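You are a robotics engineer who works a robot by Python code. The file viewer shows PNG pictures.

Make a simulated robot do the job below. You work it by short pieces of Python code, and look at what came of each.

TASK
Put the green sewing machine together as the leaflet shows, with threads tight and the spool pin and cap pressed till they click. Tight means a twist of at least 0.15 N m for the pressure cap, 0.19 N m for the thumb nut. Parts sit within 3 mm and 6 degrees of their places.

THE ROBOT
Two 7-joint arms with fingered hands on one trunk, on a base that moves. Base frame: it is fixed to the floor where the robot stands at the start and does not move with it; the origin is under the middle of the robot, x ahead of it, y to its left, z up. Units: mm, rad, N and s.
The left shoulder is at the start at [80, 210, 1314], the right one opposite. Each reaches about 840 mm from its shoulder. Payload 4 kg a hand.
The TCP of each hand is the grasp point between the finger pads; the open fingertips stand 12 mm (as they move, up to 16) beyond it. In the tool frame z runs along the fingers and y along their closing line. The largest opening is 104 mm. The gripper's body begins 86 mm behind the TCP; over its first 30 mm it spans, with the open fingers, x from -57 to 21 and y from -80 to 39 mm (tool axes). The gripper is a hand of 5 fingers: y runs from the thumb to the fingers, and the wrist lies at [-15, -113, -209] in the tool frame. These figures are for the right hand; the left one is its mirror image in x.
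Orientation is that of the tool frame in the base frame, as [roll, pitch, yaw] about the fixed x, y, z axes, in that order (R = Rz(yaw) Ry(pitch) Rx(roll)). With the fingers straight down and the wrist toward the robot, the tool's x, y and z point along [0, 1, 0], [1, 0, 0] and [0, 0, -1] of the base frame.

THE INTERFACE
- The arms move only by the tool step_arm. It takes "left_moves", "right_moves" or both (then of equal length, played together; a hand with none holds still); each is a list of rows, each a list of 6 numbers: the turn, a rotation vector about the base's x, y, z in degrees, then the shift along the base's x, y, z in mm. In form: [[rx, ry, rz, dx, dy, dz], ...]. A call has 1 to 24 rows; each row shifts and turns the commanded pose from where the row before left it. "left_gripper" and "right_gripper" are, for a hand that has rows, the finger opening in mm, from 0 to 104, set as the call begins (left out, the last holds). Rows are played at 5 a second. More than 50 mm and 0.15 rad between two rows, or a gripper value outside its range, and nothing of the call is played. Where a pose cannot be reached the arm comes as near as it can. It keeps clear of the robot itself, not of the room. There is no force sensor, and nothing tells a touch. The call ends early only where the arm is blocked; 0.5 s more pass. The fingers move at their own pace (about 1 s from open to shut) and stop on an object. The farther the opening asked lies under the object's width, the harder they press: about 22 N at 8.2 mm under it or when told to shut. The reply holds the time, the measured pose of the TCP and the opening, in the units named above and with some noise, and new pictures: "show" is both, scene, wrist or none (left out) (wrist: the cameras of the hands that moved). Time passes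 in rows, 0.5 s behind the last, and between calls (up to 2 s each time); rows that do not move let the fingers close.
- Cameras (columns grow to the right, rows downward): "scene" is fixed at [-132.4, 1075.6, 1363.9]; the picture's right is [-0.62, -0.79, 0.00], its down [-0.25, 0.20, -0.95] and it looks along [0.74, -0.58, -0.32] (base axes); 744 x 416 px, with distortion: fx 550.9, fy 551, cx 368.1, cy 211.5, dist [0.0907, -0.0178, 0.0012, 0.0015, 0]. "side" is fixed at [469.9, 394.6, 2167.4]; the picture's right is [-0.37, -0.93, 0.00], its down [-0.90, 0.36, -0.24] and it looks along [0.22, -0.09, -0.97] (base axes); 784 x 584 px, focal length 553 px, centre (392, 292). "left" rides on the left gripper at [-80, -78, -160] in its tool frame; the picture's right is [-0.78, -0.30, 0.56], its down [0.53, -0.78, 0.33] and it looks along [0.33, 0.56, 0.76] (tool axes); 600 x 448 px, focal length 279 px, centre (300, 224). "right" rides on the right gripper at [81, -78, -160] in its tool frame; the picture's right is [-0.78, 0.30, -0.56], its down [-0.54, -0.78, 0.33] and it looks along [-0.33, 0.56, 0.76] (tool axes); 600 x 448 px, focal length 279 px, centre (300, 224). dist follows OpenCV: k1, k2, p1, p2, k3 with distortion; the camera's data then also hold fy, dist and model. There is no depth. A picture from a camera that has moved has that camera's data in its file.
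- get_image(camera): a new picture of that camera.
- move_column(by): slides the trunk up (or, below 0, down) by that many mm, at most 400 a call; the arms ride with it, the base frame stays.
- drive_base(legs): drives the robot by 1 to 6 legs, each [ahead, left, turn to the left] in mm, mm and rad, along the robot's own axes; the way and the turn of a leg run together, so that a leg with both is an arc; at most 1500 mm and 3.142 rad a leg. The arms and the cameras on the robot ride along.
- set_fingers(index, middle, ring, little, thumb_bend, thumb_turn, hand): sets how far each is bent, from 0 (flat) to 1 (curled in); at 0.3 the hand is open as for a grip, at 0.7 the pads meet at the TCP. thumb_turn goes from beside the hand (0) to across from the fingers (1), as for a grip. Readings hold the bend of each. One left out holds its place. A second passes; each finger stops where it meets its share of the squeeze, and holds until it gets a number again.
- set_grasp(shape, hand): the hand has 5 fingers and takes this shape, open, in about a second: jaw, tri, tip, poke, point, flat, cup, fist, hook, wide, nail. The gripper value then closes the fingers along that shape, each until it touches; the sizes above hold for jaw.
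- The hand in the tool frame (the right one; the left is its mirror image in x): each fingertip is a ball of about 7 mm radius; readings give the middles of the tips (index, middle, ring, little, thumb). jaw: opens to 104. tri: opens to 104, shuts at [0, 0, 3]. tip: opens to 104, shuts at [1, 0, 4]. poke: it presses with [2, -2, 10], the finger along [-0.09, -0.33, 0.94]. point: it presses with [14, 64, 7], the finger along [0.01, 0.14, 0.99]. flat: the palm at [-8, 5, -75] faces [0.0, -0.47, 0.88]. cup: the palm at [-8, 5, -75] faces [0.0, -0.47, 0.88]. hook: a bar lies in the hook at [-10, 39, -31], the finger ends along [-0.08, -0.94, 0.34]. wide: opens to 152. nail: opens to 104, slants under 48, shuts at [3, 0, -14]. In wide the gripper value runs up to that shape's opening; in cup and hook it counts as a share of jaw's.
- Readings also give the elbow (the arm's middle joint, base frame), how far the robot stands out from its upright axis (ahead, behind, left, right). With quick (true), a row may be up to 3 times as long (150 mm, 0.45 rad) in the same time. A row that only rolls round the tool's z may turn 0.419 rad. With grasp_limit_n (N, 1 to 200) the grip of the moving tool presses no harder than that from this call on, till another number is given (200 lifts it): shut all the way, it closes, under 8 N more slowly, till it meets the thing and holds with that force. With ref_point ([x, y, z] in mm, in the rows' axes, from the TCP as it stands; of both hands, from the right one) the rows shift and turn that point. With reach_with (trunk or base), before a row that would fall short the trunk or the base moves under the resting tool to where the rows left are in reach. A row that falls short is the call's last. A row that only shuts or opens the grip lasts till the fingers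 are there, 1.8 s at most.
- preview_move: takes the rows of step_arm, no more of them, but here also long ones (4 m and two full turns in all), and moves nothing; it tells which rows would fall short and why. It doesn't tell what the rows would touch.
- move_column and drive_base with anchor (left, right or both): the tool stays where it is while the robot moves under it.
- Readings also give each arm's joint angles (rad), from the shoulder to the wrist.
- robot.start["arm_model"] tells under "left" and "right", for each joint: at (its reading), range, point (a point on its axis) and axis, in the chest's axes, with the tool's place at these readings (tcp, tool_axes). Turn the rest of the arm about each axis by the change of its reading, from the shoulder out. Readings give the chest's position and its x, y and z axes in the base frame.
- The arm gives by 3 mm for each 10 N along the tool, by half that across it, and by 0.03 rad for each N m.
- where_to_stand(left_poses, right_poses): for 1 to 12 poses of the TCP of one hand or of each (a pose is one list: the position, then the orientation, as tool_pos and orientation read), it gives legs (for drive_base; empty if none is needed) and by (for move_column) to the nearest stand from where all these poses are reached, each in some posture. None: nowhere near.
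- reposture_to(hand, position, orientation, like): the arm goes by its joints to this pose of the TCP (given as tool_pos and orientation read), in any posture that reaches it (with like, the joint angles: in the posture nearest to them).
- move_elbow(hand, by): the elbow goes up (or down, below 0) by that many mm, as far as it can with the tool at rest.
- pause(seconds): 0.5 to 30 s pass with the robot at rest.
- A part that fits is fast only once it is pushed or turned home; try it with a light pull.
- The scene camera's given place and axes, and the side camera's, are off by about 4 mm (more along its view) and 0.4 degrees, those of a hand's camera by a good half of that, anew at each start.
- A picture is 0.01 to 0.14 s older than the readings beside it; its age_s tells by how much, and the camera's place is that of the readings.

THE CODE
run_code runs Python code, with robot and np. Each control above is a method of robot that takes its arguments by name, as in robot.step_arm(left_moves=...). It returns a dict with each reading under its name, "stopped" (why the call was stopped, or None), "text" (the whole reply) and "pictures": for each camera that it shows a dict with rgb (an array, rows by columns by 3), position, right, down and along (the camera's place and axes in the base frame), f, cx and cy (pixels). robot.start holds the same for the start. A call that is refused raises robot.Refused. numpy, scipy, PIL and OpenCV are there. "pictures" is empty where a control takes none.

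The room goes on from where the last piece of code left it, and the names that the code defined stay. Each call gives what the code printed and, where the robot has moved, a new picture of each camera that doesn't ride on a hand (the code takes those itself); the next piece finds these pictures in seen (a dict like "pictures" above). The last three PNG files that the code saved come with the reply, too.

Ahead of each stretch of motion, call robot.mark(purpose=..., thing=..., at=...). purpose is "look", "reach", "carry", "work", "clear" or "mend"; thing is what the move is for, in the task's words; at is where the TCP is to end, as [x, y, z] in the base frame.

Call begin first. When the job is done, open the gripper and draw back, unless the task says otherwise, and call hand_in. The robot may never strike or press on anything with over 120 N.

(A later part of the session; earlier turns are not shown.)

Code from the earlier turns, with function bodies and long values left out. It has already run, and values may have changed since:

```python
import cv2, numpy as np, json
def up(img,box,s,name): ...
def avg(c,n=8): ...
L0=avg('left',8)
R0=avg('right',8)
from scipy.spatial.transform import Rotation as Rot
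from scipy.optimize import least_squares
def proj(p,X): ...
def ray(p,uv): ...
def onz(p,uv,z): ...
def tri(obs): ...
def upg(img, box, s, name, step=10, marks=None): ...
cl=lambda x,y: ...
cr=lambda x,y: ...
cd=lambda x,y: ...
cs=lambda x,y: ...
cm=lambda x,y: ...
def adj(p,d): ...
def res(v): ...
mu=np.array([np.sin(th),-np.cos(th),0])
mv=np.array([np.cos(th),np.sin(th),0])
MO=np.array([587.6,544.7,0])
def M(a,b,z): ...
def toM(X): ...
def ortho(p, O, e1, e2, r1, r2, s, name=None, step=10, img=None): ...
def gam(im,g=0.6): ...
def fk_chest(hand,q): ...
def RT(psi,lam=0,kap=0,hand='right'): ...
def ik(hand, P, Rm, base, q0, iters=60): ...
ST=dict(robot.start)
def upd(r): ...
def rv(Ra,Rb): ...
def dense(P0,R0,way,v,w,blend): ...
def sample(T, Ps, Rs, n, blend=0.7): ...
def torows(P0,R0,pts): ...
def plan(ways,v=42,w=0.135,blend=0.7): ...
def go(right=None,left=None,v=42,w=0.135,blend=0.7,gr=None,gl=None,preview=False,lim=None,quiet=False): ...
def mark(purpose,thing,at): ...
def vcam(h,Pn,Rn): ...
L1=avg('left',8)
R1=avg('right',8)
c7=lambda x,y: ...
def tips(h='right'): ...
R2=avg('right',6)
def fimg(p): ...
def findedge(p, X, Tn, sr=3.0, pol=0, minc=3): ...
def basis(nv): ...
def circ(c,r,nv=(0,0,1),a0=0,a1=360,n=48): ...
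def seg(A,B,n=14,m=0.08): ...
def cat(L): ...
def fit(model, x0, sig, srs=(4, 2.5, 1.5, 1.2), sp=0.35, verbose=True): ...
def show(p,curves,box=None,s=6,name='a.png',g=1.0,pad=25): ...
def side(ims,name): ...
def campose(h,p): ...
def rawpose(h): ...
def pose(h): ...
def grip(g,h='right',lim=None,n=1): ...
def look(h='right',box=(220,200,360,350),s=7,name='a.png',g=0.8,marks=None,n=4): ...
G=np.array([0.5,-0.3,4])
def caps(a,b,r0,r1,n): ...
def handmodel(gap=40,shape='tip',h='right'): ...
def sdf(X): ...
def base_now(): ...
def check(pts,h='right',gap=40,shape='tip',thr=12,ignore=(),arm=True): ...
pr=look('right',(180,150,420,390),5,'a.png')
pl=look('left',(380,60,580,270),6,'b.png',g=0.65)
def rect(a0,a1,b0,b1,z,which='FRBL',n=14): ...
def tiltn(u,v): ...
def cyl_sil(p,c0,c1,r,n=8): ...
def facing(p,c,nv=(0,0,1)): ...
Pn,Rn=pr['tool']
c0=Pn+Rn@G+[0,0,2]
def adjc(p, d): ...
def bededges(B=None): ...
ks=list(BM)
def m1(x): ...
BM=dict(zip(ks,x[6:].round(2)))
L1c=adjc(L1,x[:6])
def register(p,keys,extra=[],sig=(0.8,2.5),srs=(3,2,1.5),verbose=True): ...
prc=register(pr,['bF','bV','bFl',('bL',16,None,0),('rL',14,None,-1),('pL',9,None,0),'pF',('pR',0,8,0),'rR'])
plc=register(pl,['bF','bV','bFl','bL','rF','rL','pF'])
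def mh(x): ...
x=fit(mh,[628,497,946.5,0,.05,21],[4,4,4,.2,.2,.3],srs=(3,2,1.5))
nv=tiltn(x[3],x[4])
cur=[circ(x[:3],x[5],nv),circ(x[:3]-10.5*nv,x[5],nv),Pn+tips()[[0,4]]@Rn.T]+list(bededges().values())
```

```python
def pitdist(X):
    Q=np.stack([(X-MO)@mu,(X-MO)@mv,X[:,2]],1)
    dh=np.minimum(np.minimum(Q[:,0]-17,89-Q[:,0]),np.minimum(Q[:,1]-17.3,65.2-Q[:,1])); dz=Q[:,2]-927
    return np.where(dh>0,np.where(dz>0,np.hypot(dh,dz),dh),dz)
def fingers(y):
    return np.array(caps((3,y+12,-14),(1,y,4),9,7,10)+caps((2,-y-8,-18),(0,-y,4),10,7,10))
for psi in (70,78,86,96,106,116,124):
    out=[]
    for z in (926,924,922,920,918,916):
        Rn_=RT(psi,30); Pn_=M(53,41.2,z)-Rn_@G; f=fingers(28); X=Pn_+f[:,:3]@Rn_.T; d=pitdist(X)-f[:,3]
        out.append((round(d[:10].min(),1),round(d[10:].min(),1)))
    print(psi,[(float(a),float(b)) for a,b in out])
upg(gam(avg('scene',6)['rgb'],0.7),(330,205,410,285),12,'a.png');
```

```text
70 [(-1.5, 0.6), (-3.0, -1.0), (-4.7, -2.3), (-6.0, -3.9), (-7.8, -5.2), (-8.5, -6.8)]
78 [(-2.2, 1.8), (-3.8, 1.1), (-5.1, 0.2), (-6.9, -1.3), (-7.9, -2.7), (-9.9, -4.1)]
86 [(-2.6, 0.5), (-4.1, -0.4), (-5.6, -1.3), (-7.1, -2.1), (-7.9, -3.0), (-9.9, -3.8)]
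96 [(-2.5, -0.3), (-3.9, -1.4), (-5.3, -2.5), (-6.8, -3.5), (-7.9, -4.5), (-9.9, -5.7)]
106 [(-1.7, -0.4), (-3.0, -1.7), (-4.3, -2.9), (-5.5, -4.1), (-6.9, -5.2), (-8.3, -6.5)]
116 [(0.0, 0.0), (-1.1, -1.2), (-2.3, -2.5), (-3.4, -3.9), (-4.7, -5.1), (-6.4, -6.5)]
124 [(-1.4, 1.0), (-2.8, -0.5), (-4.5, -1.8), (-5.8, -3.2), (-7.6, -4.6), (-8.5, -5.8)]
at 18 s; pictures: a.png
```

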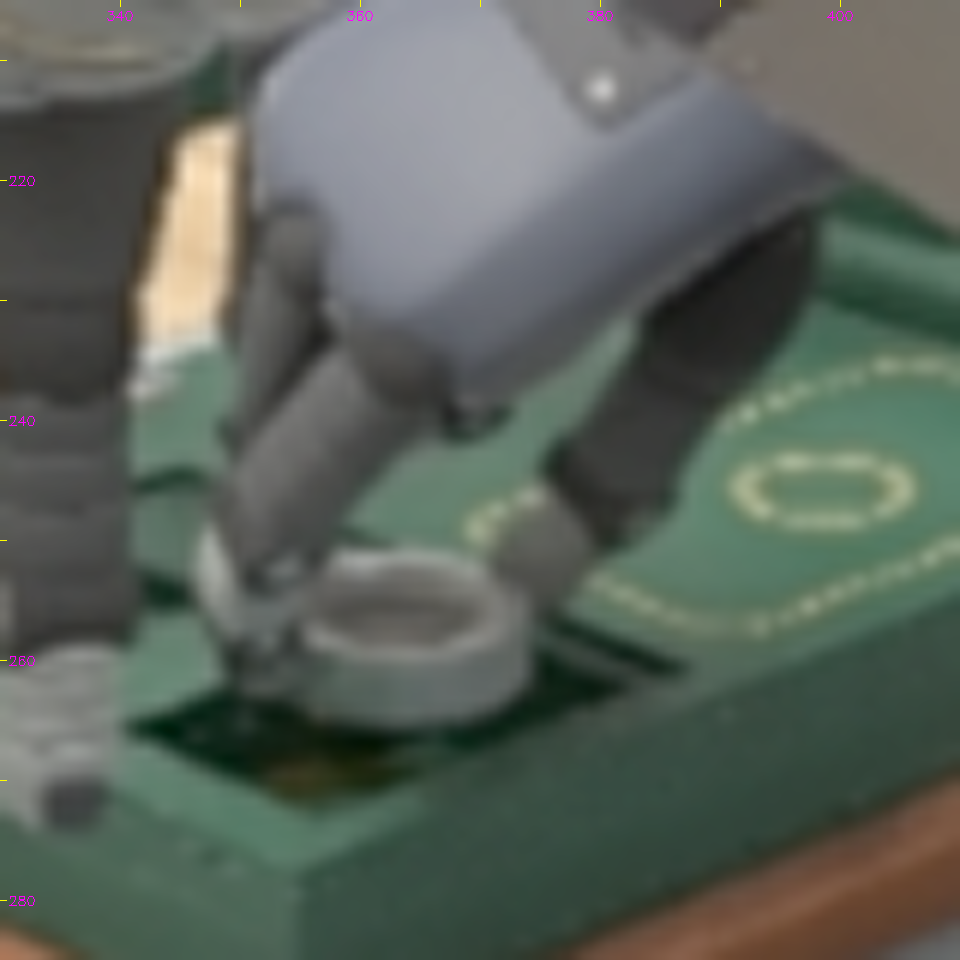

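```python
def Rc(p): return np.array([p['right'],p['down'],p['along']]).T
def tocam(p,X): return Rc(p).T@(X-p['position'])
def fromcam(p,x): return p['position']+Rc(p)@x
def rel(d,h='right',rot=(0,0,0),about=None,n=None,v=10,g=None,lim=None,quiet=False):
    # relative move; rot (deg) about the point 'about' (offset from the TCP, base axes)
    d=np.array(d,float); rot=np.array(rot,float); ab=np.zeros(3) if about is None else np.array(about,float)
    if n is None: n=int(max(1,np.ceil(np.linalg.norm(d)/v),np.ceil(np.linalg.norm(rot)/7)))
    Pp=[d*t+ab-Rot.from_rotvec(rot*t,degrees=True).apply(ab) for t in np.linspace(0,1,n+1)]
    rows=[[float(y) for y in np.r_[rot/n,Pp[i+1]-Pp[i]]] for i in range(n)]
    kw={h+'_moves':rows}
    if g is not None: kw[h+'_gripper']=g
    if lim is not None: kw['grasp_limit_n']=lim
    a=pose(h)[0]; r=upd(robot.step_arm(**kw)); b=pose(h)[0]
    if not quiet: print('moved',(b-a).round(2),'asked',Pp[-1].round(2),'at',b,'gap',r[h+'_finger_gap'])
    return r
HK=x[:3].copy(); hk_c=tocam(prc,HK); hk_n=Rc(prc).T@nv
Ptool=campose('right',prc)[0]
mark('carry','hook',M(53,41.2,928))
rel(M(53,41.2,935)-HK,rot=(-0.0,0,28),about=HK-Ptool,n=5)
pr=look('right',name=None); pl=look('left',name=None)
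side([show(pr,list(bededges().values()),(190,160,340,370),5,None,g=0.7),show(pl,list(bededges().values()),(410,110,550,250),5,None,g=0.6)],'a.png')
```

```text
moved [  8.66  -3.05 -12.09] asked [  6.99  -1.15 -12.29] at [634.99 494.64 938.31] gap 33.3
at 20 s; pictures: scene, side, a.png
```

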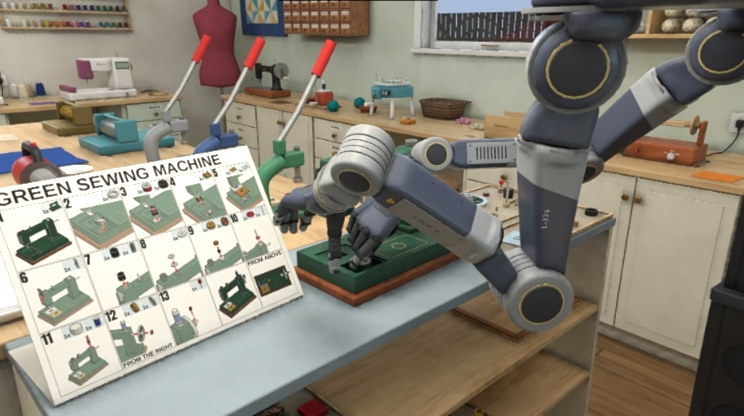

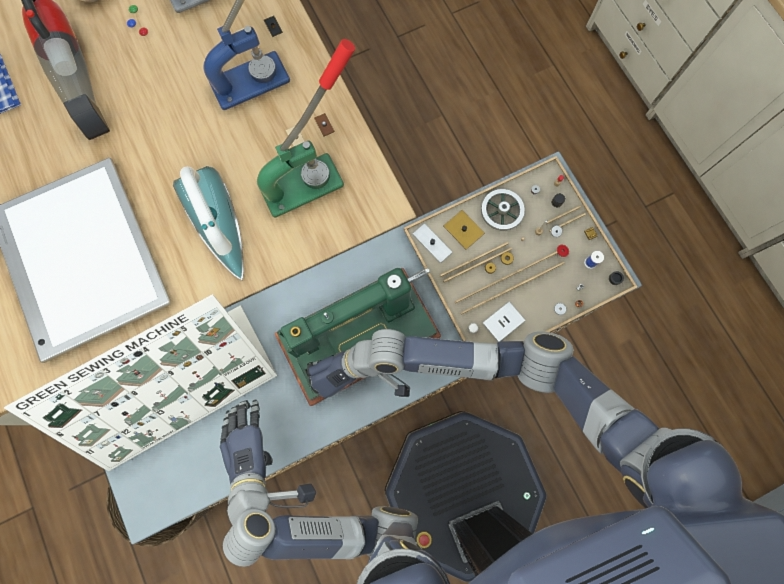

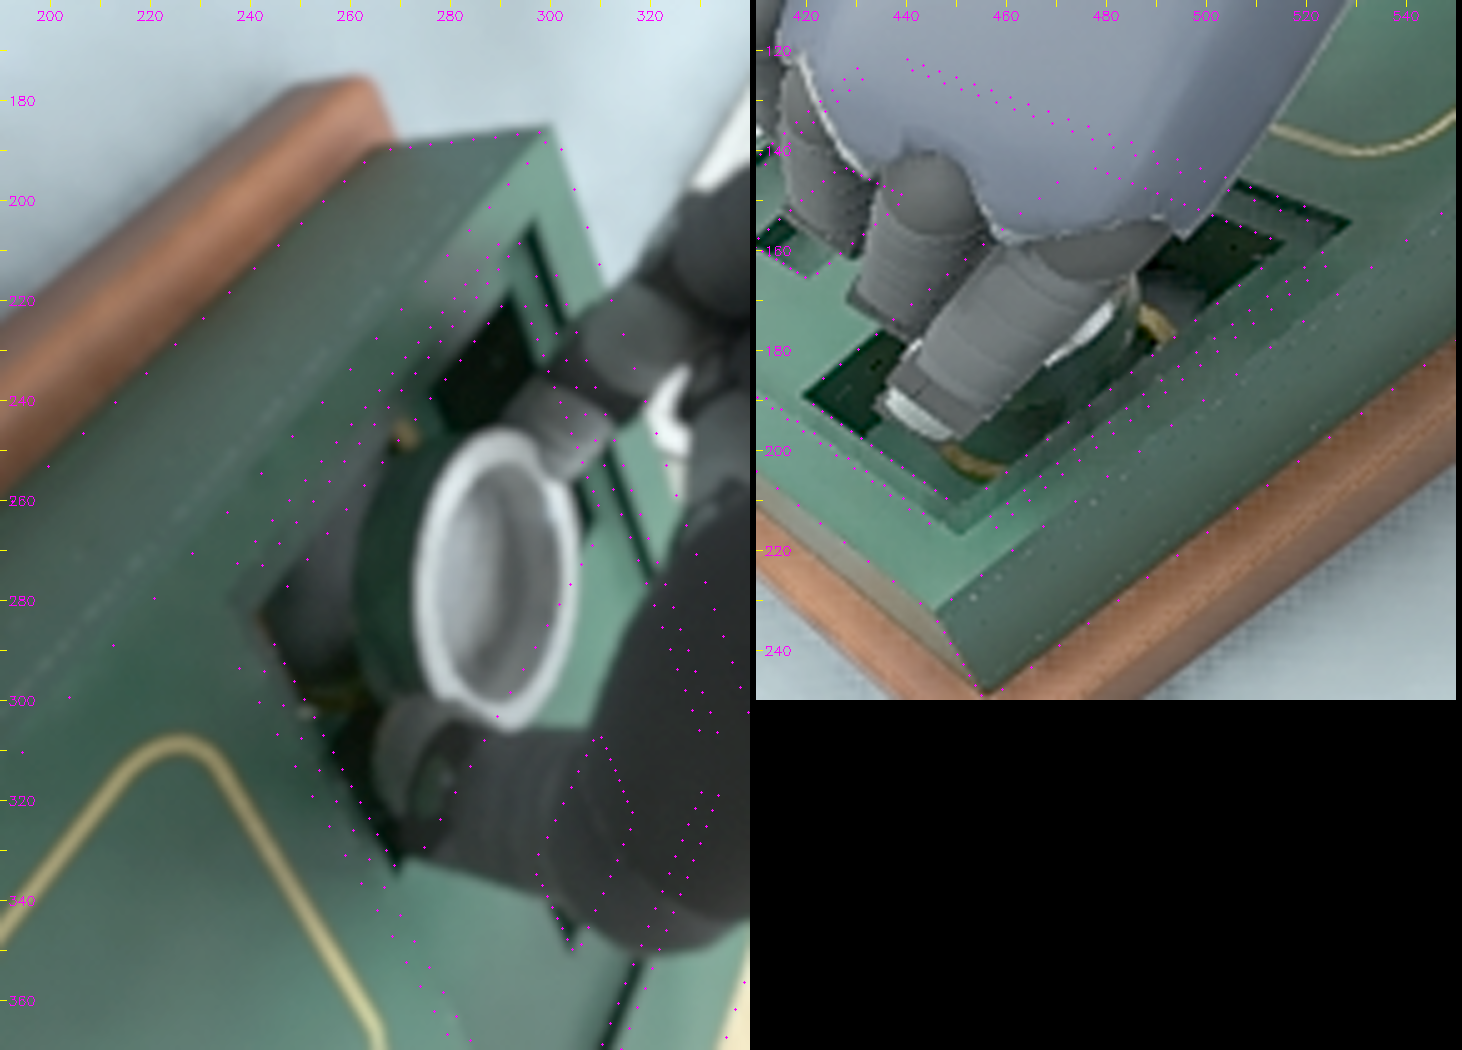

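```python
def ornament(o):
    a0,a1,b0,b1,w,ca,cb,cr=o; L=[]
    for s,pol in ((-1,1),(1,-1)):
        d=s*w/2
        L+=[(seg(M(a0+10,b0+d,930.6),M(a1-10,b0+d,930.6),20,0.02),pol),(seg(M(a1-10,b1-d,930.6),M(a0+10,b1-d,930.6),20,0.02),pol),(seg(M(a0+d,b1-10,930.6),M(a0+d,b0+10,930.6),12,0.02),pol),(circ(M(ca,cb,930.6),cr-d,n=24),pol)]
    return L
x=fit(lambda x:[(L1c,)+e for e in ornament(x)],[105.5,218,12.5,77,2,160,45,15],[2,.1,2,2,.5,3,3,2],srs=(3,2,1.5,1.2)); ORN=x.copy()
orn=ornament(ORN)
prc=register(pr,['bV','bFl',('bL',19,None,0),('rL',14,None,-1),('pL',9,None,0),'pF',('pR',0,12,0)],extra=orn)
print(toM(fromcam(prc,hk_c)),Rc(prc)@hk_n)
def mh(x):
    nv=tiltn(x[3],x[4]); fr=facing(prc,x[:3])
    return [(prc,circ(x[:3],20.66,nv,fr-50,fr+300,40),1),(prc,circ(x[:3],16.36,nv,fr+70,fr+290,30),-1)]
x=fit(mh,[*fromcam(prc,hk_c),0,0],[.5,.5,.5,.1,.1],srs=(2,1.5)); print(toM(x[:3])); HK=x[:3]
side([show(prc,list(bededges().values())+[e[0] for e in orn]+[circ(HK,20.66,tiltn(*x[3:]))],(160,160,340,400),4,None,g=0.7),show(L1c,[e[0] for e in orn],(470,20,600,160),5,None,g=0.6)],'a.png')
```

```text
fit [106.76 218.    13.53  79.16   2.02 164.63  46.39  13.92] sd [0.08 0.1  0.08 0.08 0.07 0.08 0.09 0.06] n 133 med 0.11
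fit [ 2.18 -1.73 -0.62  6.64  0.61  5.58] sd [0.16 0.18 0.18 1.01 1.07 0.8 ] n 151 med 0.22
[ 55.843  43.807 934.184] [-0.024 -0.005  1.   ]
fit [637.32 494.33 934.28  -0.04  -0.  ] sd [0.22 0.29 0.22 0.   0.  ] n 66 med 0.27
[ 55.865  43.459 934.278]
at 20 s; pictures: a.png
```

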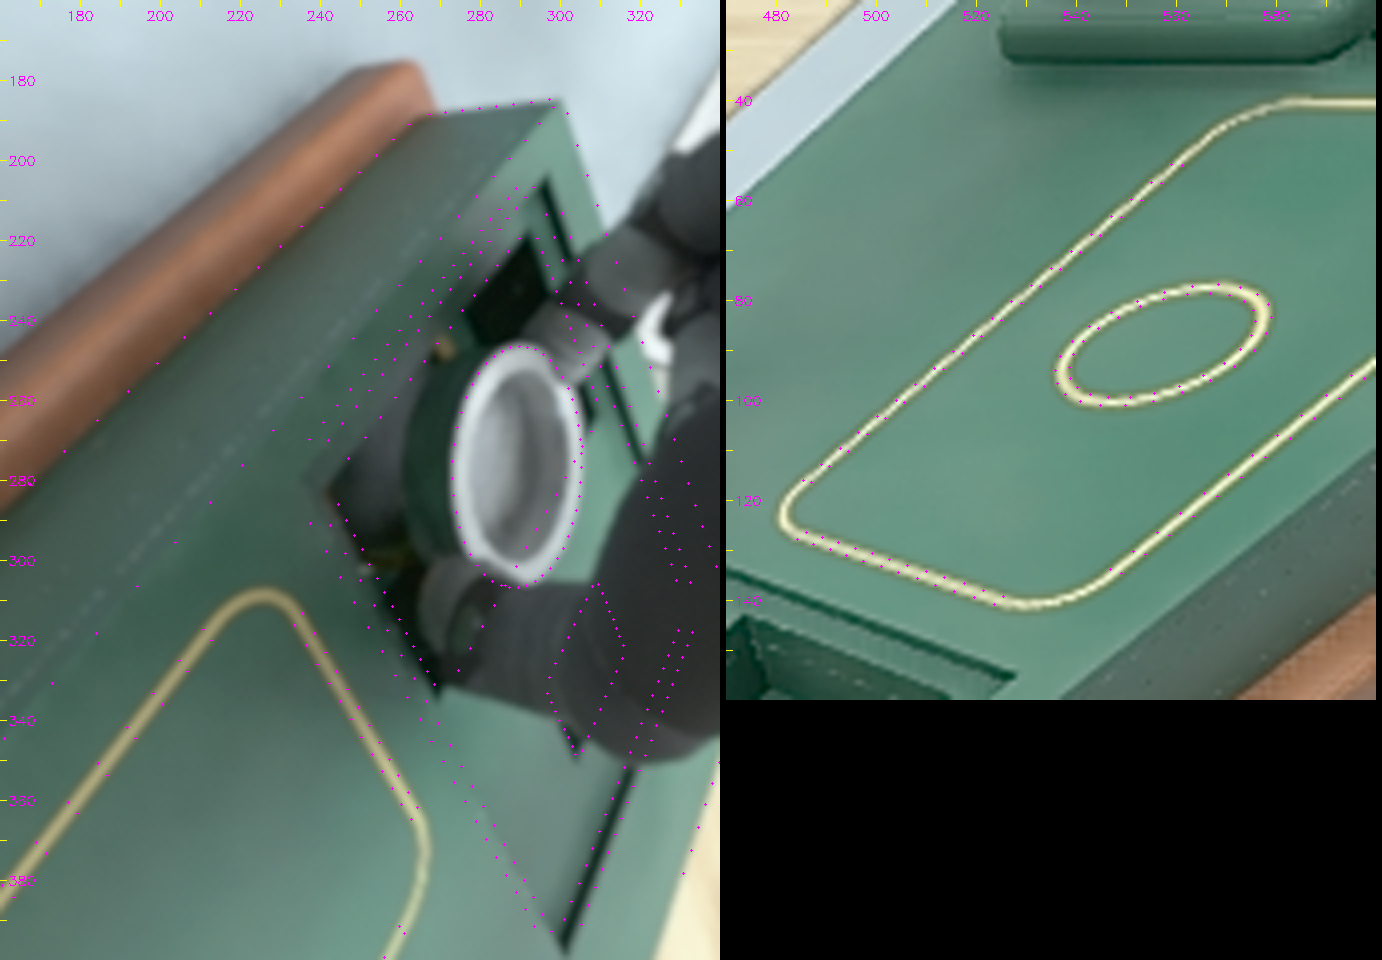

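```python
VIEWS=[L0,R0,R1,R2,L1,pr,pl]
_look=look
def look(*a,**k):
    p=_look(*a,**k); VIEWS.append(p); return p
rel(-2.6*mu-2.1*mv+[0,0,-7],n=3)
pr=look('right',name=None)
prc=register(pr,['bV','bFl',('bL',19,None,0),('rL',14,None,-1),('pL',9,None,0),'pF',('pR',0,7,0)],extra=orn)
print(toM(fromcam(prc,hk_c)),toM(fromcam(pr,hk_c)))
x=fit(mh,[*fromcam(prc,hk_c),0,0],[.5,.5,.5,.1,.1],srs=(2,1.5)); print(toM(x[:3])); HK=x[:3]
pl=look('left',name=None)
side([show(prc,[circ(HK,20.66,tiltn(*x[3:]))],(220,190,330,350),6,None,g=0.6),show(pl,[circ(HK,20.66,tiltn(*x[3:]))],(410,140,530,230),6,None,g=0.6)],'a.png')
```

```text
moved [-3.81  4.57 -7.8 ] asked [-2.39  2.34 -7.  ] at [631.18 499.21 930.51] gap 33.3
fit [ 1.42  1.1  -1.29 -1.58  0.1  -2.77] sd [0.19 0.26 0.19 1.16 1.23 0.94] n 93 med 0.2
[ 49.8    41.076 924.674] [ 50.231  39.234 926.181]
fit [634.06 500.02 924.82  -0.04  -0.  ] sd [0.23 0.29 0.22 0.01 0.  ] n 65 med 0.37
[ 49.826  40.885 924.821]
at 21 s; pictures: scene, side, a.png
```

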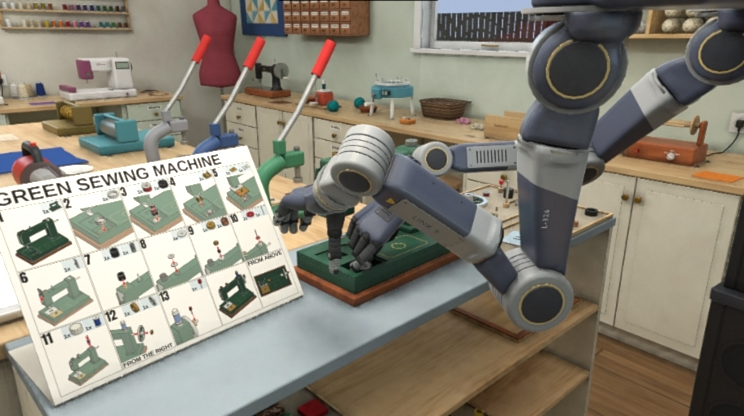

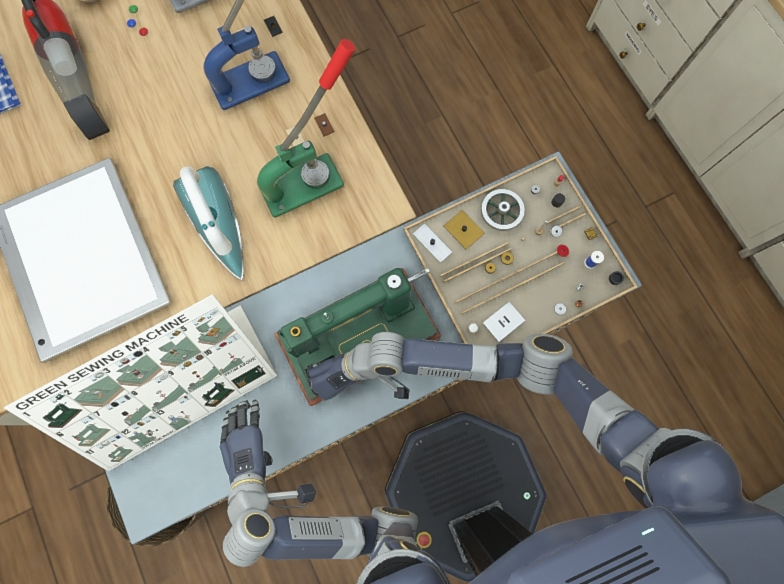

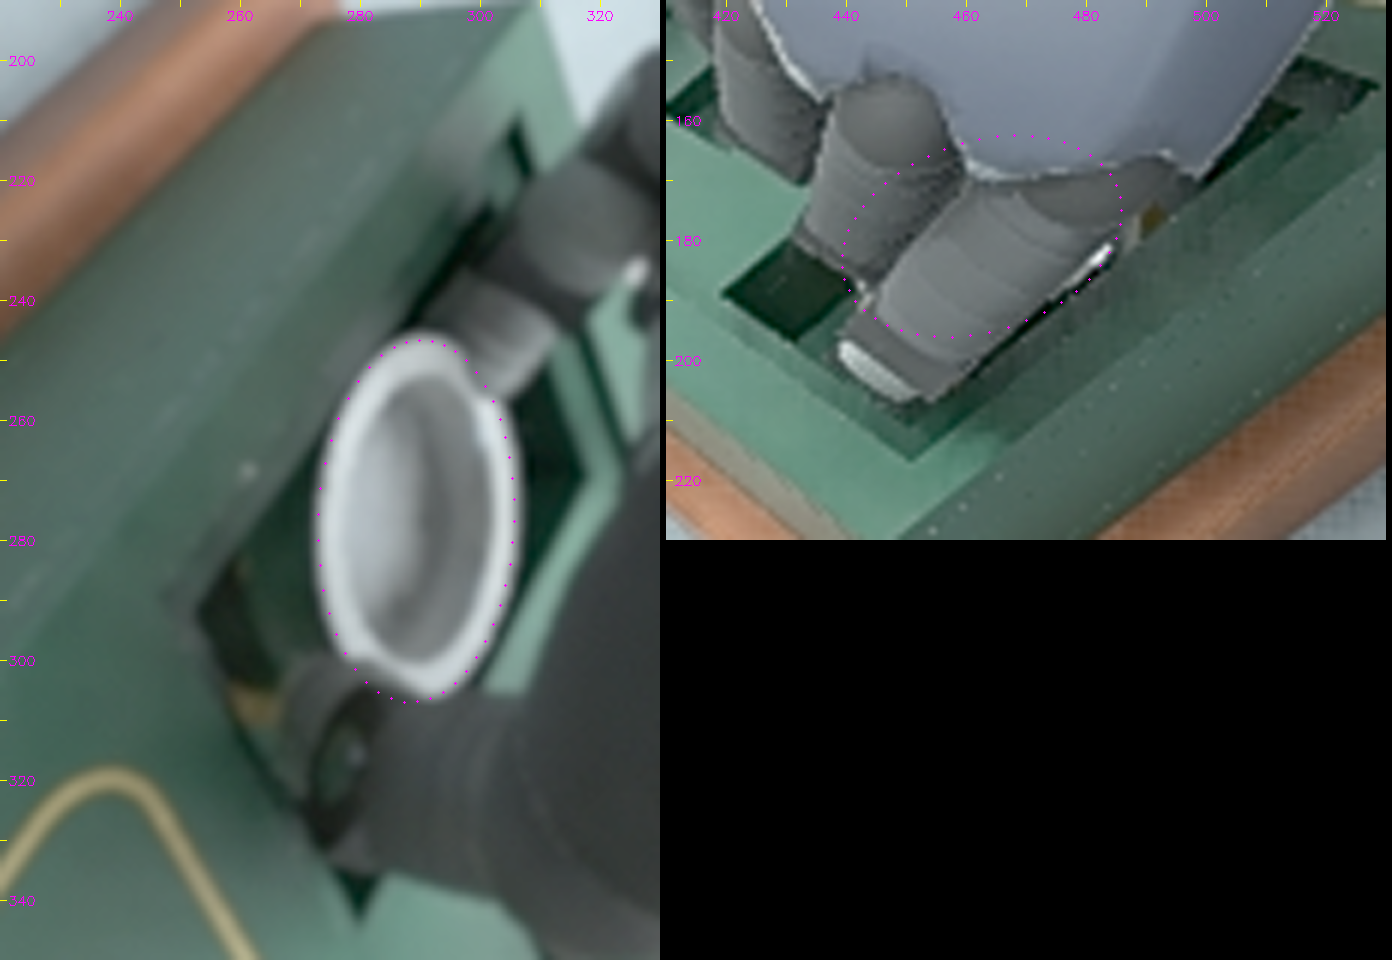

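```python
for i in range(3):
    pr=look('right',name=None)
    prc=register(pr,['bV','bFl',('bL',19,None,0),('rL',16,None,-1),'pF',('pR',0,7,0)],extra=orn,verbose=False)
    print(ST['clock'],toM(fromcam(prc,hk_c)),toM(fromcam(pr,hk_c)),pr['tool'][0],ST['right_joint angles'],ST['chest position'])
    if i<2: upd(robot.pause(seconds=0.5))
```

```text
20.5 [ 50.792  40.936 924.799] [ 50.231  39.234 926.181] [631.178 499.206 930.508] [-0.258, 0.836, -1.031, 1.051, 0.998, -0.81, -1.185] [178.1, 253.9, 1314.0]
21.0 [ 50.906  41.277 924.971] [ 50.487  39.466 926.415] [631.44  498.983 930.744] [-0.258, 0.836, -1.031, 1.051, 0.998, -0.81, -1.185] [178.2, 253.8, 1314.0]
21.5 [ 51.225  41.224 925.275] [ 50.485  39.487 926.541] [631.457 498.99  930.87 ] [-0.258, 0.836, -1.031, 1.051, 0.998, -0.81, -1.185] [178.1, 253.8, 1314.0]
at 22 s; pictures: scene, side
```

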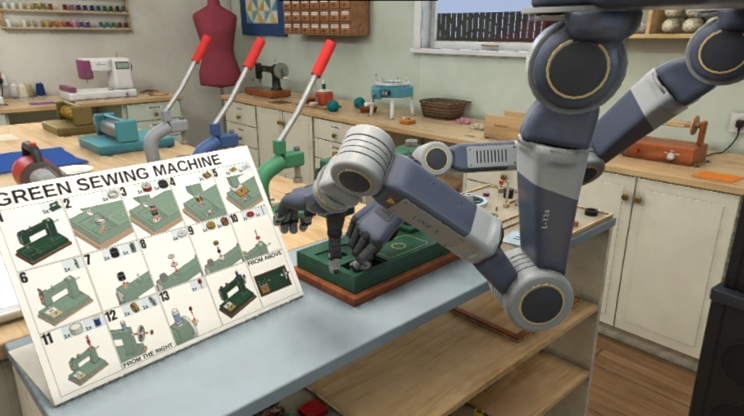

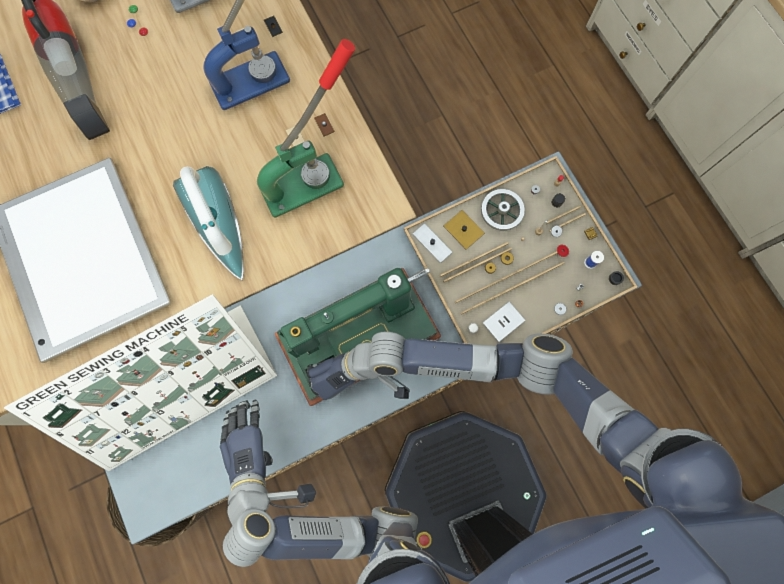

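```python
def sub(e,i,j): return (e[0][i:j],e[1][i:j])
def resid(c,L,sr=2):
    out={}
    for k,(e,pol) in L.items():
        m,n,ok=findedge(c,*e,sr=sr,pol=pol); r=((proj(c,e[0])-m)*n).sum(1)
        print(k,np.where(ok,r,np.nan).round(1)[::max(1,len(r)//10)])
E=bededges()
Lr={'bV':(E['bV'],0),'bFl':(E['bFl'],0),'bF':(E['bF'],0),'bL':(sub(E['bL'],20,None),0),'rL':(sub(E['rL'],17,None),-1),'pF':(E['pF'],0),'pR':(E['pR'],0),'pB':(E['pB'],0),'rB':(sub(E['rB'],0,8),-1),'rlB':(sub(E['rlB'],0,8),1),'rR':(E['rR'],0)}
for i,e in enumerate(orn): Lr['o%d'%i]=e
resid(prc,Lr)
show(prc,[v[0] for v in Lr.values()],(60,160,400,448),4,'a.png',g=0.6);
```

```text
bV [-0.  -0.1  0.  -0.1  0.  -0.1  0.   0.2]
bFl [ 0.  -0.   0.   0.2  0.3  0.2 -0.   0.   0.   nan]
bF [-0.4 -0.  -0.  -0.  -0.   nan  nan  0.8  0.7  nan]
bL [-0.8 -0.1  0.   0.2]
rL [ nan  nan -0.4]
pF [-0.2  0.   0.   0.   0.   nan -1.5 -1.3 -1.8  nan -0.2 -0.   0.1  0.1]
pR [-0.7 -0.7 -1.7 -0.1  0.3 -0.  -0.6 -1.4 -0.4 -0.2 -0.3 -0.3 -0.9 -0.5]
pB [-1.   nan  nan  nan  nan  nan -0.8 -0.4 -0.4 -0.7 -1.2 -1.3 -1.5 -1.5]
rB [-1. -1. -1. -1. -1. -1. -1. -1.]
rlB [-0.   0.   0.1  0.1 -0.   0.1  0.   0.1]
rR [ nan -1.2 -1.6  nan  nan  nan -1.  -1.2 -1.3 -1.2]
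o0 [ 0.  -0.  -0.2 -0.3 -0.3 -0.5  nan  nan  nan  nan]
o1 [nan nan nan nan nan nan nan nan 0.6 0.6]
o2 [nan nan nan nan nan nan nan nan nan nan nan nan]
o3 [nan nan nan nan nan 1.5 nan nan nan nan nan nan]
o4 [0.  0.2 0.2 0.3 0.4 nan nan nan nan nan]
o5 [ nan  nan  nan  nan  nan  nan  nan  nan -0.3 -0.3]
o6 [nan nan nan nan nan nan nan nan nan nan nan nan]
o7 [nan nan nan nan nan nan nan nan nan nan nan nan]
at 22 s; pictures: a.png
```

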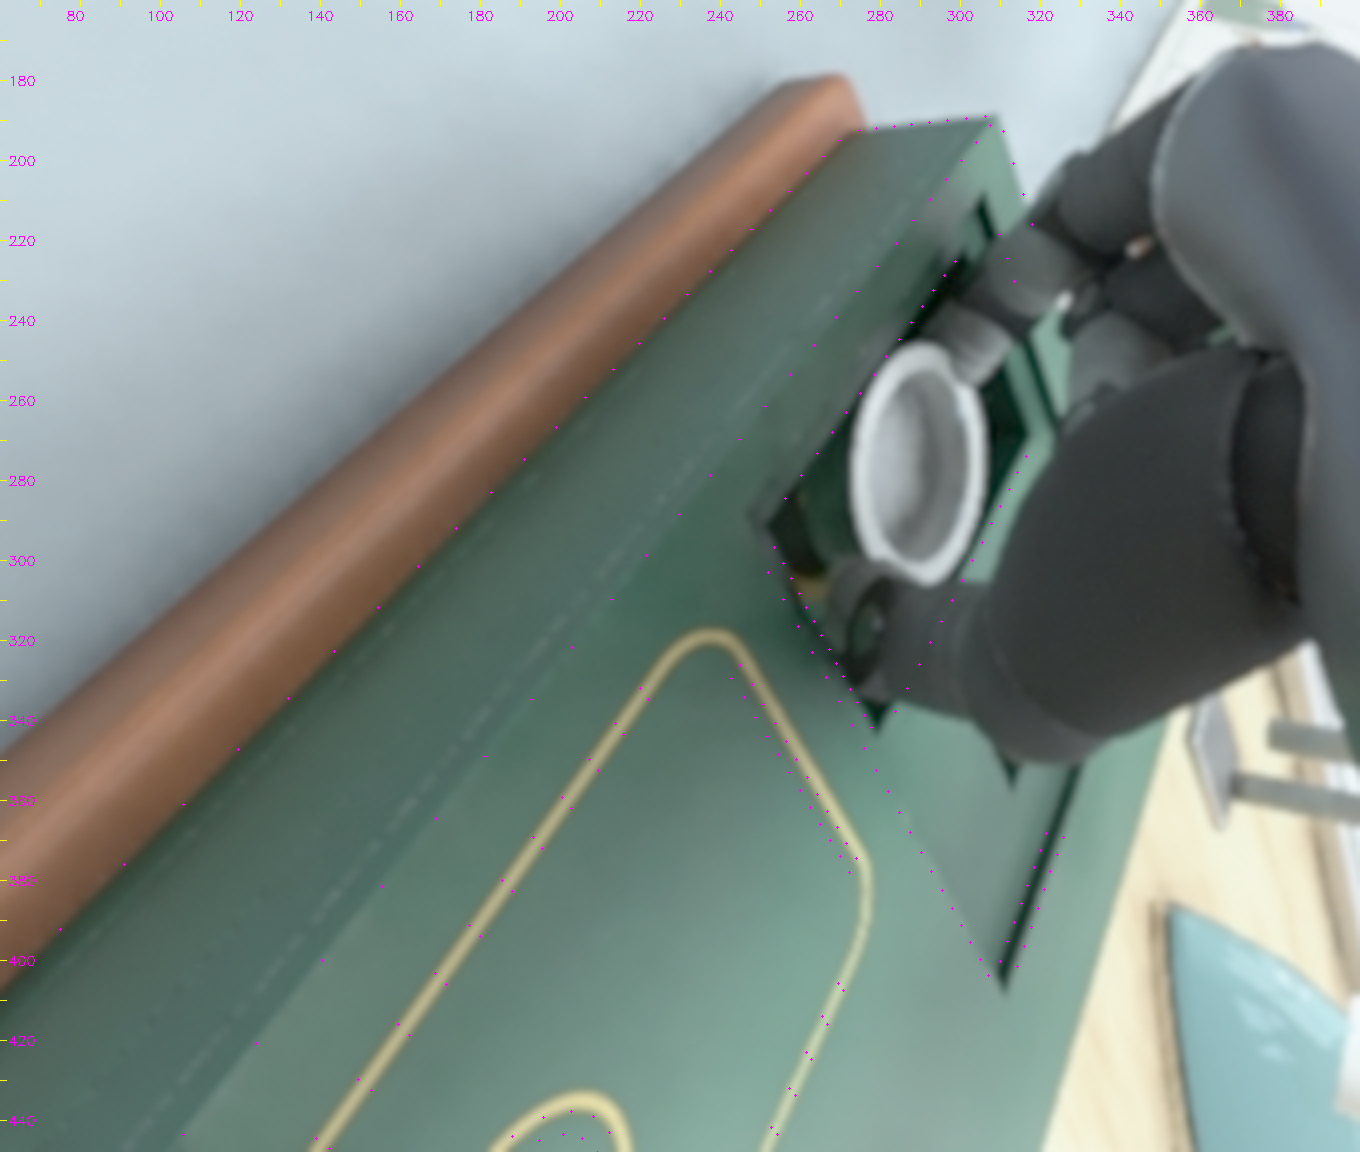

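```python
pA=VIEWS[5]; pB=pr
def mj(x):
    B=dict(zip(ks,x[18:18+len(ks)])); o=x[18+len(ks):]; E=bededges(B); on=ornament(o); cb=(B['pb0']+B['pb1'])/2
    c=adjc(L1,x[:6])
    L=[(c,E[k]) for k in ['rF','rL','pF','pR','pB','pL','kF','kR','kB','kL','bF','bL','bB','bV','bFl']]
    L+=[(c,E['rR'],-1),(c,E['rB'],-1),(c,E['rlR'],1),(c,E['rlB'],1)]+[(c,)+e for e in on]
    L+=[(c,circ(M(53,cb,B['zo']),B['ro'],(0,0,1),-100,110,30),1),(c,seg(M(53+B['pw'],B['pb1'],B['zf']),M(53+B['pw'],35,B['zf']),8)),(c,seg(M(53+B['pw'],B['pb1'],B['zf']),M(70,B['pb1'],B['zf']),6)),(c,seg(M(53+B['kw'],B['kb1'],B['zk']),M(44,B['kb1'],B['zk']),8))]
    for p,d in ((pA,x[6:12]),(pB,x[12:18])):
        c=adjc(p,d)
        L+=[(c,E['bV']),(c,sub(E['bFl'],0,22)),(c,sub(E['bF'],0,6)),(c,sub(E['bL'],21,None)),(c,sub(E['pR'],0,14),-1),(c,sub(E['rB'],0,8),-1),(c,sub(E['rlB'],0,8),1)]+[(c,)+e for e in on]
    c=adjc(pB,x[12:18]); L+=[(c,sub(E['pB'],10,14),-1)]
    c=adjc(pA,x[6:12]); L+=[(c,sub(E['pL'],10,14),-1),(c,sub(E['rL'],15,20),-1),(c,sub(E['pF'],0,4),-1)]
    return L
x=fit(mj,[0]*18+[BM[k] for k in ks]+list(ORN),([1.5]*3+[4]*3)*3+[1]*len(ks)+[2,.01,2,2,.3,2,2,1],srs=(7,4,2.5,1.5,1.2),verbose=False)
print(x[:18].reshape(3,6)); BMn=dict(zip(ks,x[18:18+len(ks)].round(2).tolist())); print(BMn,x[18+len(ks):])
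for m in mj(x):
    mm,n,ok=findedge(m[0],*m[1],sr=2,pol=m[2] if len(m)>2 else 0); r=((proj(m[0],m[1][0])-mm)*n).sum(1)[ok]; print((len(r),round(float(np.median(r)),2) if len(r) else None),end=' ')
for p,d in ((pA,x[6:12]),(pB,x[12:18])): print('\n',toM(fromcam(adjc(p,d),hk_c)),toM(fromcam(p,hk_c)))
XJ=x
```

```text
[[-0.822  0.2   -0.525  1.384 -0.242 -2.283]
 [ 0.725 -1.532 -0.473  6.045 -1.34   4.514]
 [ 0.726 -3.519 -1.22   6.982 -0.069  1.969]]
{'rw': 41.78, 'rb0': 13.68, 'rb1': 131.96, 'pw': 36.2, 'pb0': 16.8, 'pb1': 64.68, 'kw': 13.53, 'kb0': 90.67, 'kb1': 113.63, 'a0': -2.41, 'b0': -0.02, 'b1': 170.16, 'zr': 926.39, 'zf': 902.44, 'zk': 925.78, 'ro': 21.1, 'zo': 901.92, 'zb': 895.45} [106.312 218.     12.587  78.39    1.87  164.42   45.629  13.908]
(19, -0.0) (20, -0.01) (14, 0.08) (14, -0.16) (14, 0.02) (14, 0.02) (8, 0.01) (8, -0.09) (8, -0.2) (8, 0.13) (23, 0.04) (23, 0.1) (10, -0.02) (8, -0.13) (23, -0.13) (20, -0.06) (20, -0.26) (20, 0.1) (20, 0.27) (10, -0.1) (20, 0.1) (12, -0.09) (24, 0.07) (11, -0.07) (20, -0.21) (12, -0.42) (24, -0.02) (29, 0.01) (8, 0.13) (6, 0.11) (8, 0.2) (8, -0.06) (22, 0.02) (5, -0.0) (3, 0.23) (14, 0.15) (8, -0.27) (8, 1.12) (12, -0.03) (6, 0.91) (12, 0.16) (9, -0.17) (12, 0.13) (7, -0.1) (12, -0.05) (9, 0.14) (8, -0.07) (22, -0.0) (4, -0.0) (3, 0.05) (8, 0.49) (8, -0.26) (8, 1.21) (11, -0.04) (5, 0.99) (12, 0.21) (6, -0.28) (11, 0.04) (5, -0.04) (12, -0.02) (5, 0.75) (4, -0.49) (4, -0.68) (4, 0.34) (4, -0.75) 
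 [ 55.685  42.701 934.458] [ 55.223  42.492 933.985]

 [ 53.115  39.65  926.255] [ 50.485  39.487 926.541]
at 22 s; pictures: none, as the robot has not moved
```

```python
rel(0.9*mv+[0,0,-2],n=1)
mark('clear','hook',pose('right')[0])
grip(44,n=2)
pr=look('right',(220,190,340,350),7,'a.png',g=0.6)
```

```text
moved [ 0.41 -0.14 -3.32] asked [ 0.89  0.11 -2.  ] at [631.87 498.85 927.55] gap 33.3
gap 41.2 tips [0.0, 26.2, 4.2] [-0.2, -30.0, 2.9] pos [633.05 498.16 928.07]
at 24 s; pictures: scene, side, a.png
```

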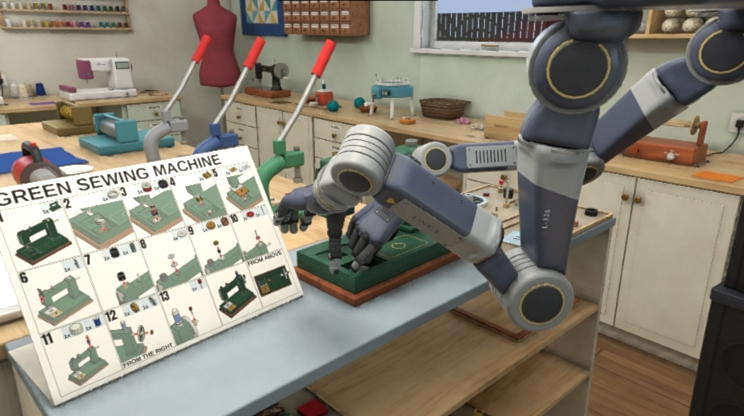

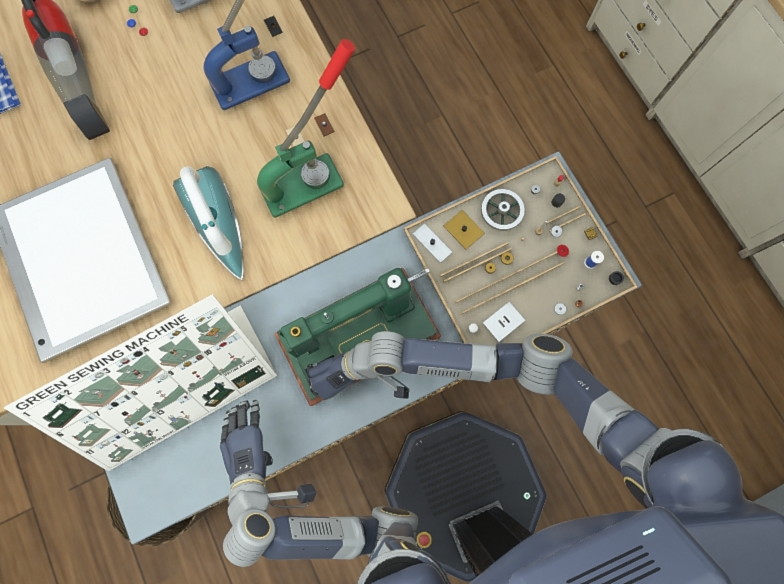

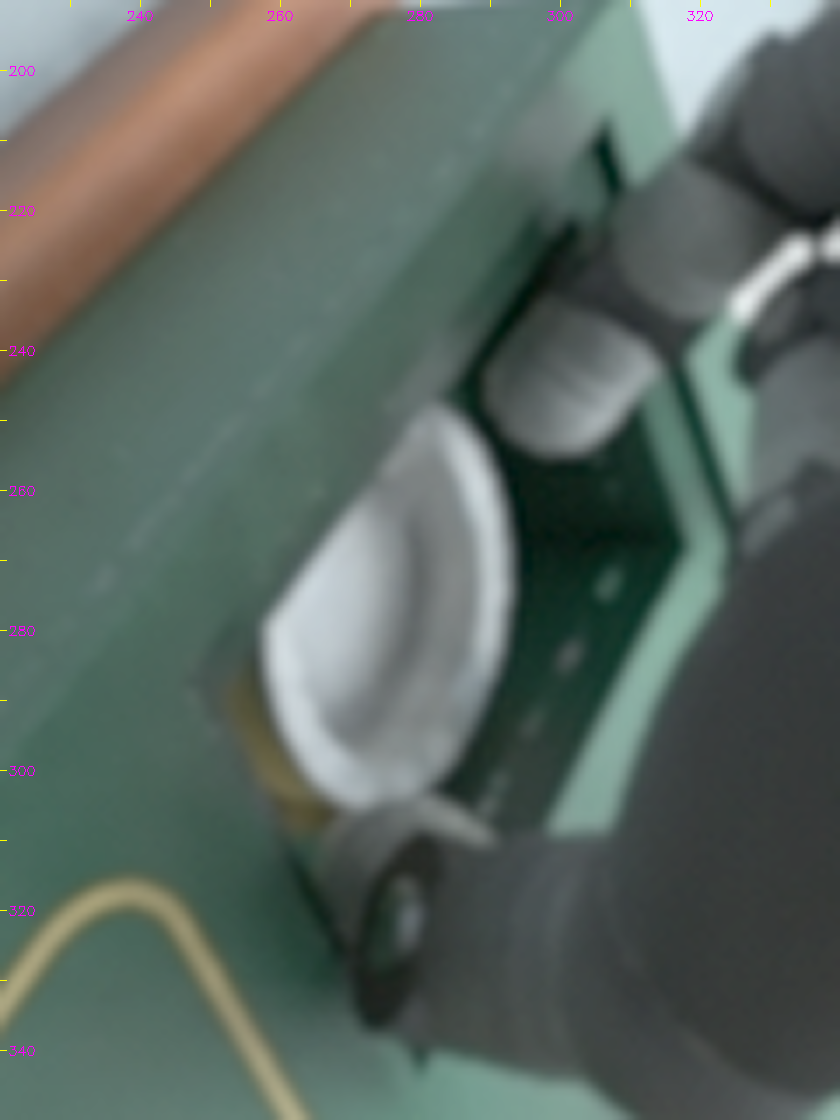

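```python
x0=XJ.copy()
for k,v in dict(rb0=8.7,zk=919,ro=24,zo=907,zr=926.7).items(): x0[18+ks.index(k)]=v
def fit2(model,xs,x0,sig,srs,**k):
    # as fit, but starts from xs with the prior at x0
    x0=np.array(x0,float); sig=np.array(sig,float); x=np.array(xs,float); sp=0.35
    for sr in srs:
        ms=[findedge(m[0],*m[1],sr=sr,pol=m[2] if len(m)>2 else 0) for m in model(x)]
        def f(z): return np.concatenate([(((proj(m[0],m[1][0])-e[0])*e[1]).sum(1)/sp)[e[2]] for m,e in zip(model(x0+z*sig),ms)])
        def full(z):
            r=f(z); c=max(1.0,sr/sp/2.5); return np.r_[np.sign(r)*c*np.sqrt(np.log1p((r/c)**2)),z]
        o=least_squares(full,(x-x0)/sig); x=x0+o.x*sig
    r=f(o.x)*sp; fit2.info=(len(r),round(float(np.median(np.abs(r))),2)); return x
xp=x0.copy(); xp[:18]=0
x=fit2(mj,x0,xp,([1.5]*3+[4]*3)*3+[1]*len(ks)+[2,.01,2,2,.3,2,2,1],(1.5,1.2)); print(x[:18].reshape(3,6),fit2.info)
BM=dict(zip(ks,x[18:18+len(ks)].round(2).tolist())); ORN=x[18+len(ks):]; orn=ornament(ORN); print(BM); L1c=adjc(L1,x[:6])
PB=(BM['pb0']+BM['pb1'])/2
def register(p,keys,useorn=True,sig=(1.5,5),verbose=True):
    E=bededges(BM)
    def m(x,ks_):
        c=adjc(p,x); L=[]
        for k in ks_:
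            if isinstance(k,str): k=(k,0,None,0)
            L.append((c,sub(E[k[0]],k[1],k[2]),k[3]))
        return L+([(c,)+tuple(e) for e in orn] if useorn else [])
    s=[sig[0]]*3+[sig[1]]*3; z=np.zeros(6)
    x=fit2(lambda x:m(x,[k for k in keys if (k if isinstance(k,str) else k[0]) in('bV','bFl','bL','pR')]),z,z,s,(8,5,3))
    x=fit2(lambda x:m(x,keys),x,z,s,(2,1.5,1.2))
    if verbose: print('reg',x.round(1),fit2.info)
    return adjc(p,x)
KR=['bV',('bFl',0,22,0),('bF',0,6,0),('bL',21,None,0),('pR',0,3,-1),('rB',0,8,-1),('pB',8,14,-1)]
prc=register(pr,KR)
def mh(x):
    nv=tiltn(x[3],x[4]); fr=facing(prc,x[:3])
    return [(prc,circ(x[:3],20.66,nv,fr+10,fr+40,5),1),(prc,circ(x[:3],20.66,nv,fr+110,fr+230,24),1),(prc,circ(x[:3],16.36,nv,fr+70,fr+230,30),-1)]
x=fit(mh,[*M(53,PB,913.5),0,0],[1,1,2,.1,.1],srs=(4,2,1.5)); print(toM(x[:3]),x[3:])
show(prc,[circ(M(53,PB,913),20.66),circ(M(53,PB,907),24)]+list(bededges().values()),(220,190,340,350),7,'a.png',g=0.6);
```

```text
[[-0.316  0.171 -0.659  1.487  0.352 -2.547]
 [ 0.996 -1.339 -0.626  6.26  -1.07   4.601]
 [ 0.963 -3.32  -1.325  7.077  0.215  1.92 ]] (772, 0.13)
{'rw': 41.72, 'rb0': 8.54, 'rb1': 131.88, 'pw': 36.16, 'pb0': 16.92, 'pb1': 64.73, 'kw': 13.51, 'kb0': 90.63, 'kb1': 113.21, 'a0': -2.39, 'b0': 0.14, 'b1': 169.99, 'zr': 926.44, 'zf': 902.43, 'zk': 918.69, 'ro': 23.97, 'zo': 906.91, 'zb': 895.47}
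reg [ 0.7 -2.8  0.3  7.3 -1.5  5.2] (120, 0.09)
fit [634.34 496.66 913.5   -0.03  -0.04] sd [0.63 0.66 0.59 0.01 0.01] n 54 med 0.48
[ 53.198  40.77  913.5  ] [-0.029 -0.038]
at 24 s; pictures: a.png
```

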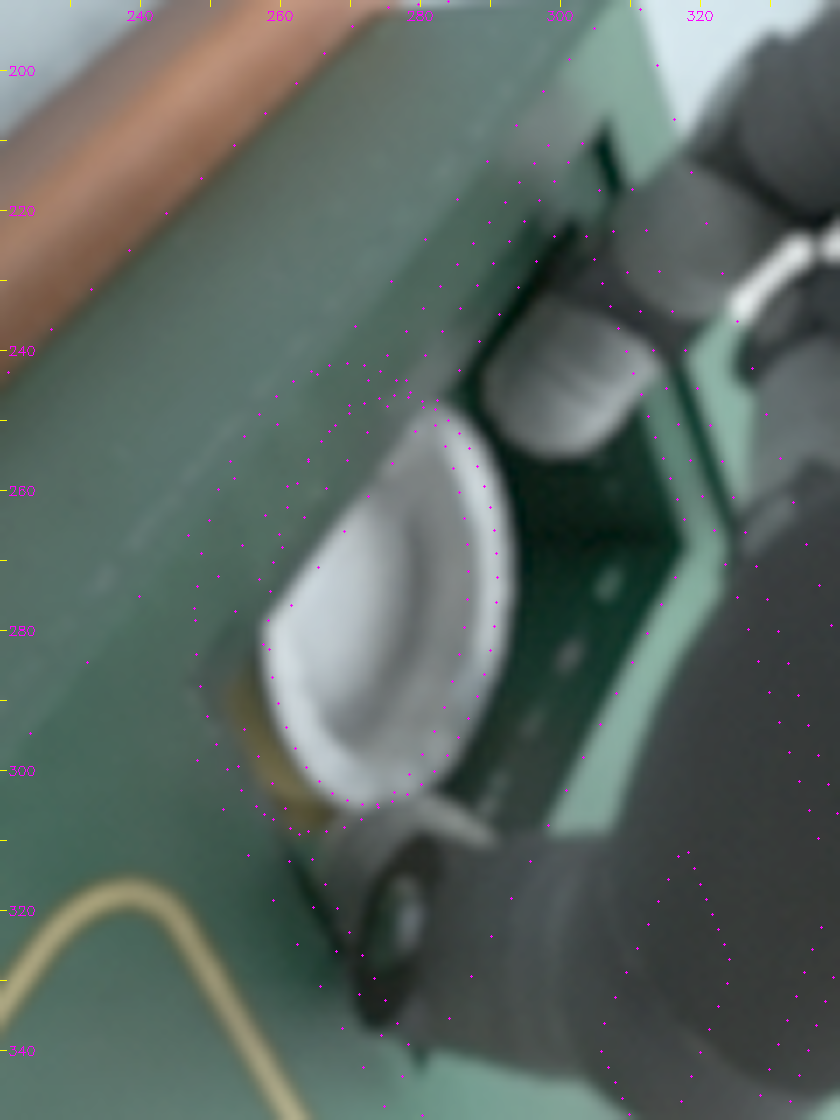

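```python
P0,R0_=pose('right')
way=[(P0+[0,0,20],R0_,12),(M(105,15,975),RT(92,30))]
check(plan({'right':way})['right'],gap=44,thr=10,ignore=('bed',))
mark('clear','hook',way[-1][0]); go(right=way)
pl=look('left',name=None); pr=look('right',name=None)
KL=['bF','bV','bFl','bL','rF','rL','pF','pL','pB','kF','kB','kL','kR']
plc=register(pl,KL,useorn=False)
def mh(x):
    nv=tiltn(x[3],x[4]); f=facing(plc,x[:3])
    return [(plc,circ(x[:3],20.66,nv,f+40,f+320,40),1),(plc,circ(x[:3],16.36,nv,f+80,f+280,30),-1)]
x=fit(mh,[*M(53,PB,913.5),0,0],[1,1,2,.1,.1],srs=(3,2,1.5)); print(toM(x[:3]),x[3:])
side([show(plc,[circ(M(53,PB,913),20.66)],(415,135,525,225),8,None,g=0.6),show(pr,[circ(M(53,PB,913),20.66)],None,6,None,g=0.6)],'a.png')
```

```text
clear 6 ikerr 0.0 {} [-0.12  0.7  -1.07  1.46  0.44 -1.01 -0.52]
right n 6 at [615.36 441.78 975.18] err [ 0.5 -0.4  0.2] [-0.28 -0.08  0.19] gap 44.1 q [-0.12  0.71 -1.07  1.48  0.44 -1.03 -0.52] elb [ 442.   48. 1081.]
reg [-1.1 -0.   0.5 -1.4  3.5 -3.1] (179, 0.07)
fit [633.82 496.45 913.82  -0.     0.02] sd [0.57 0.24 0.73 0.02 0.01] n 64 med 0.2
[ 53.345  40.228 913.818] [-0.003  0.019]
at 26 s; pictures: scene, side, a.png
```

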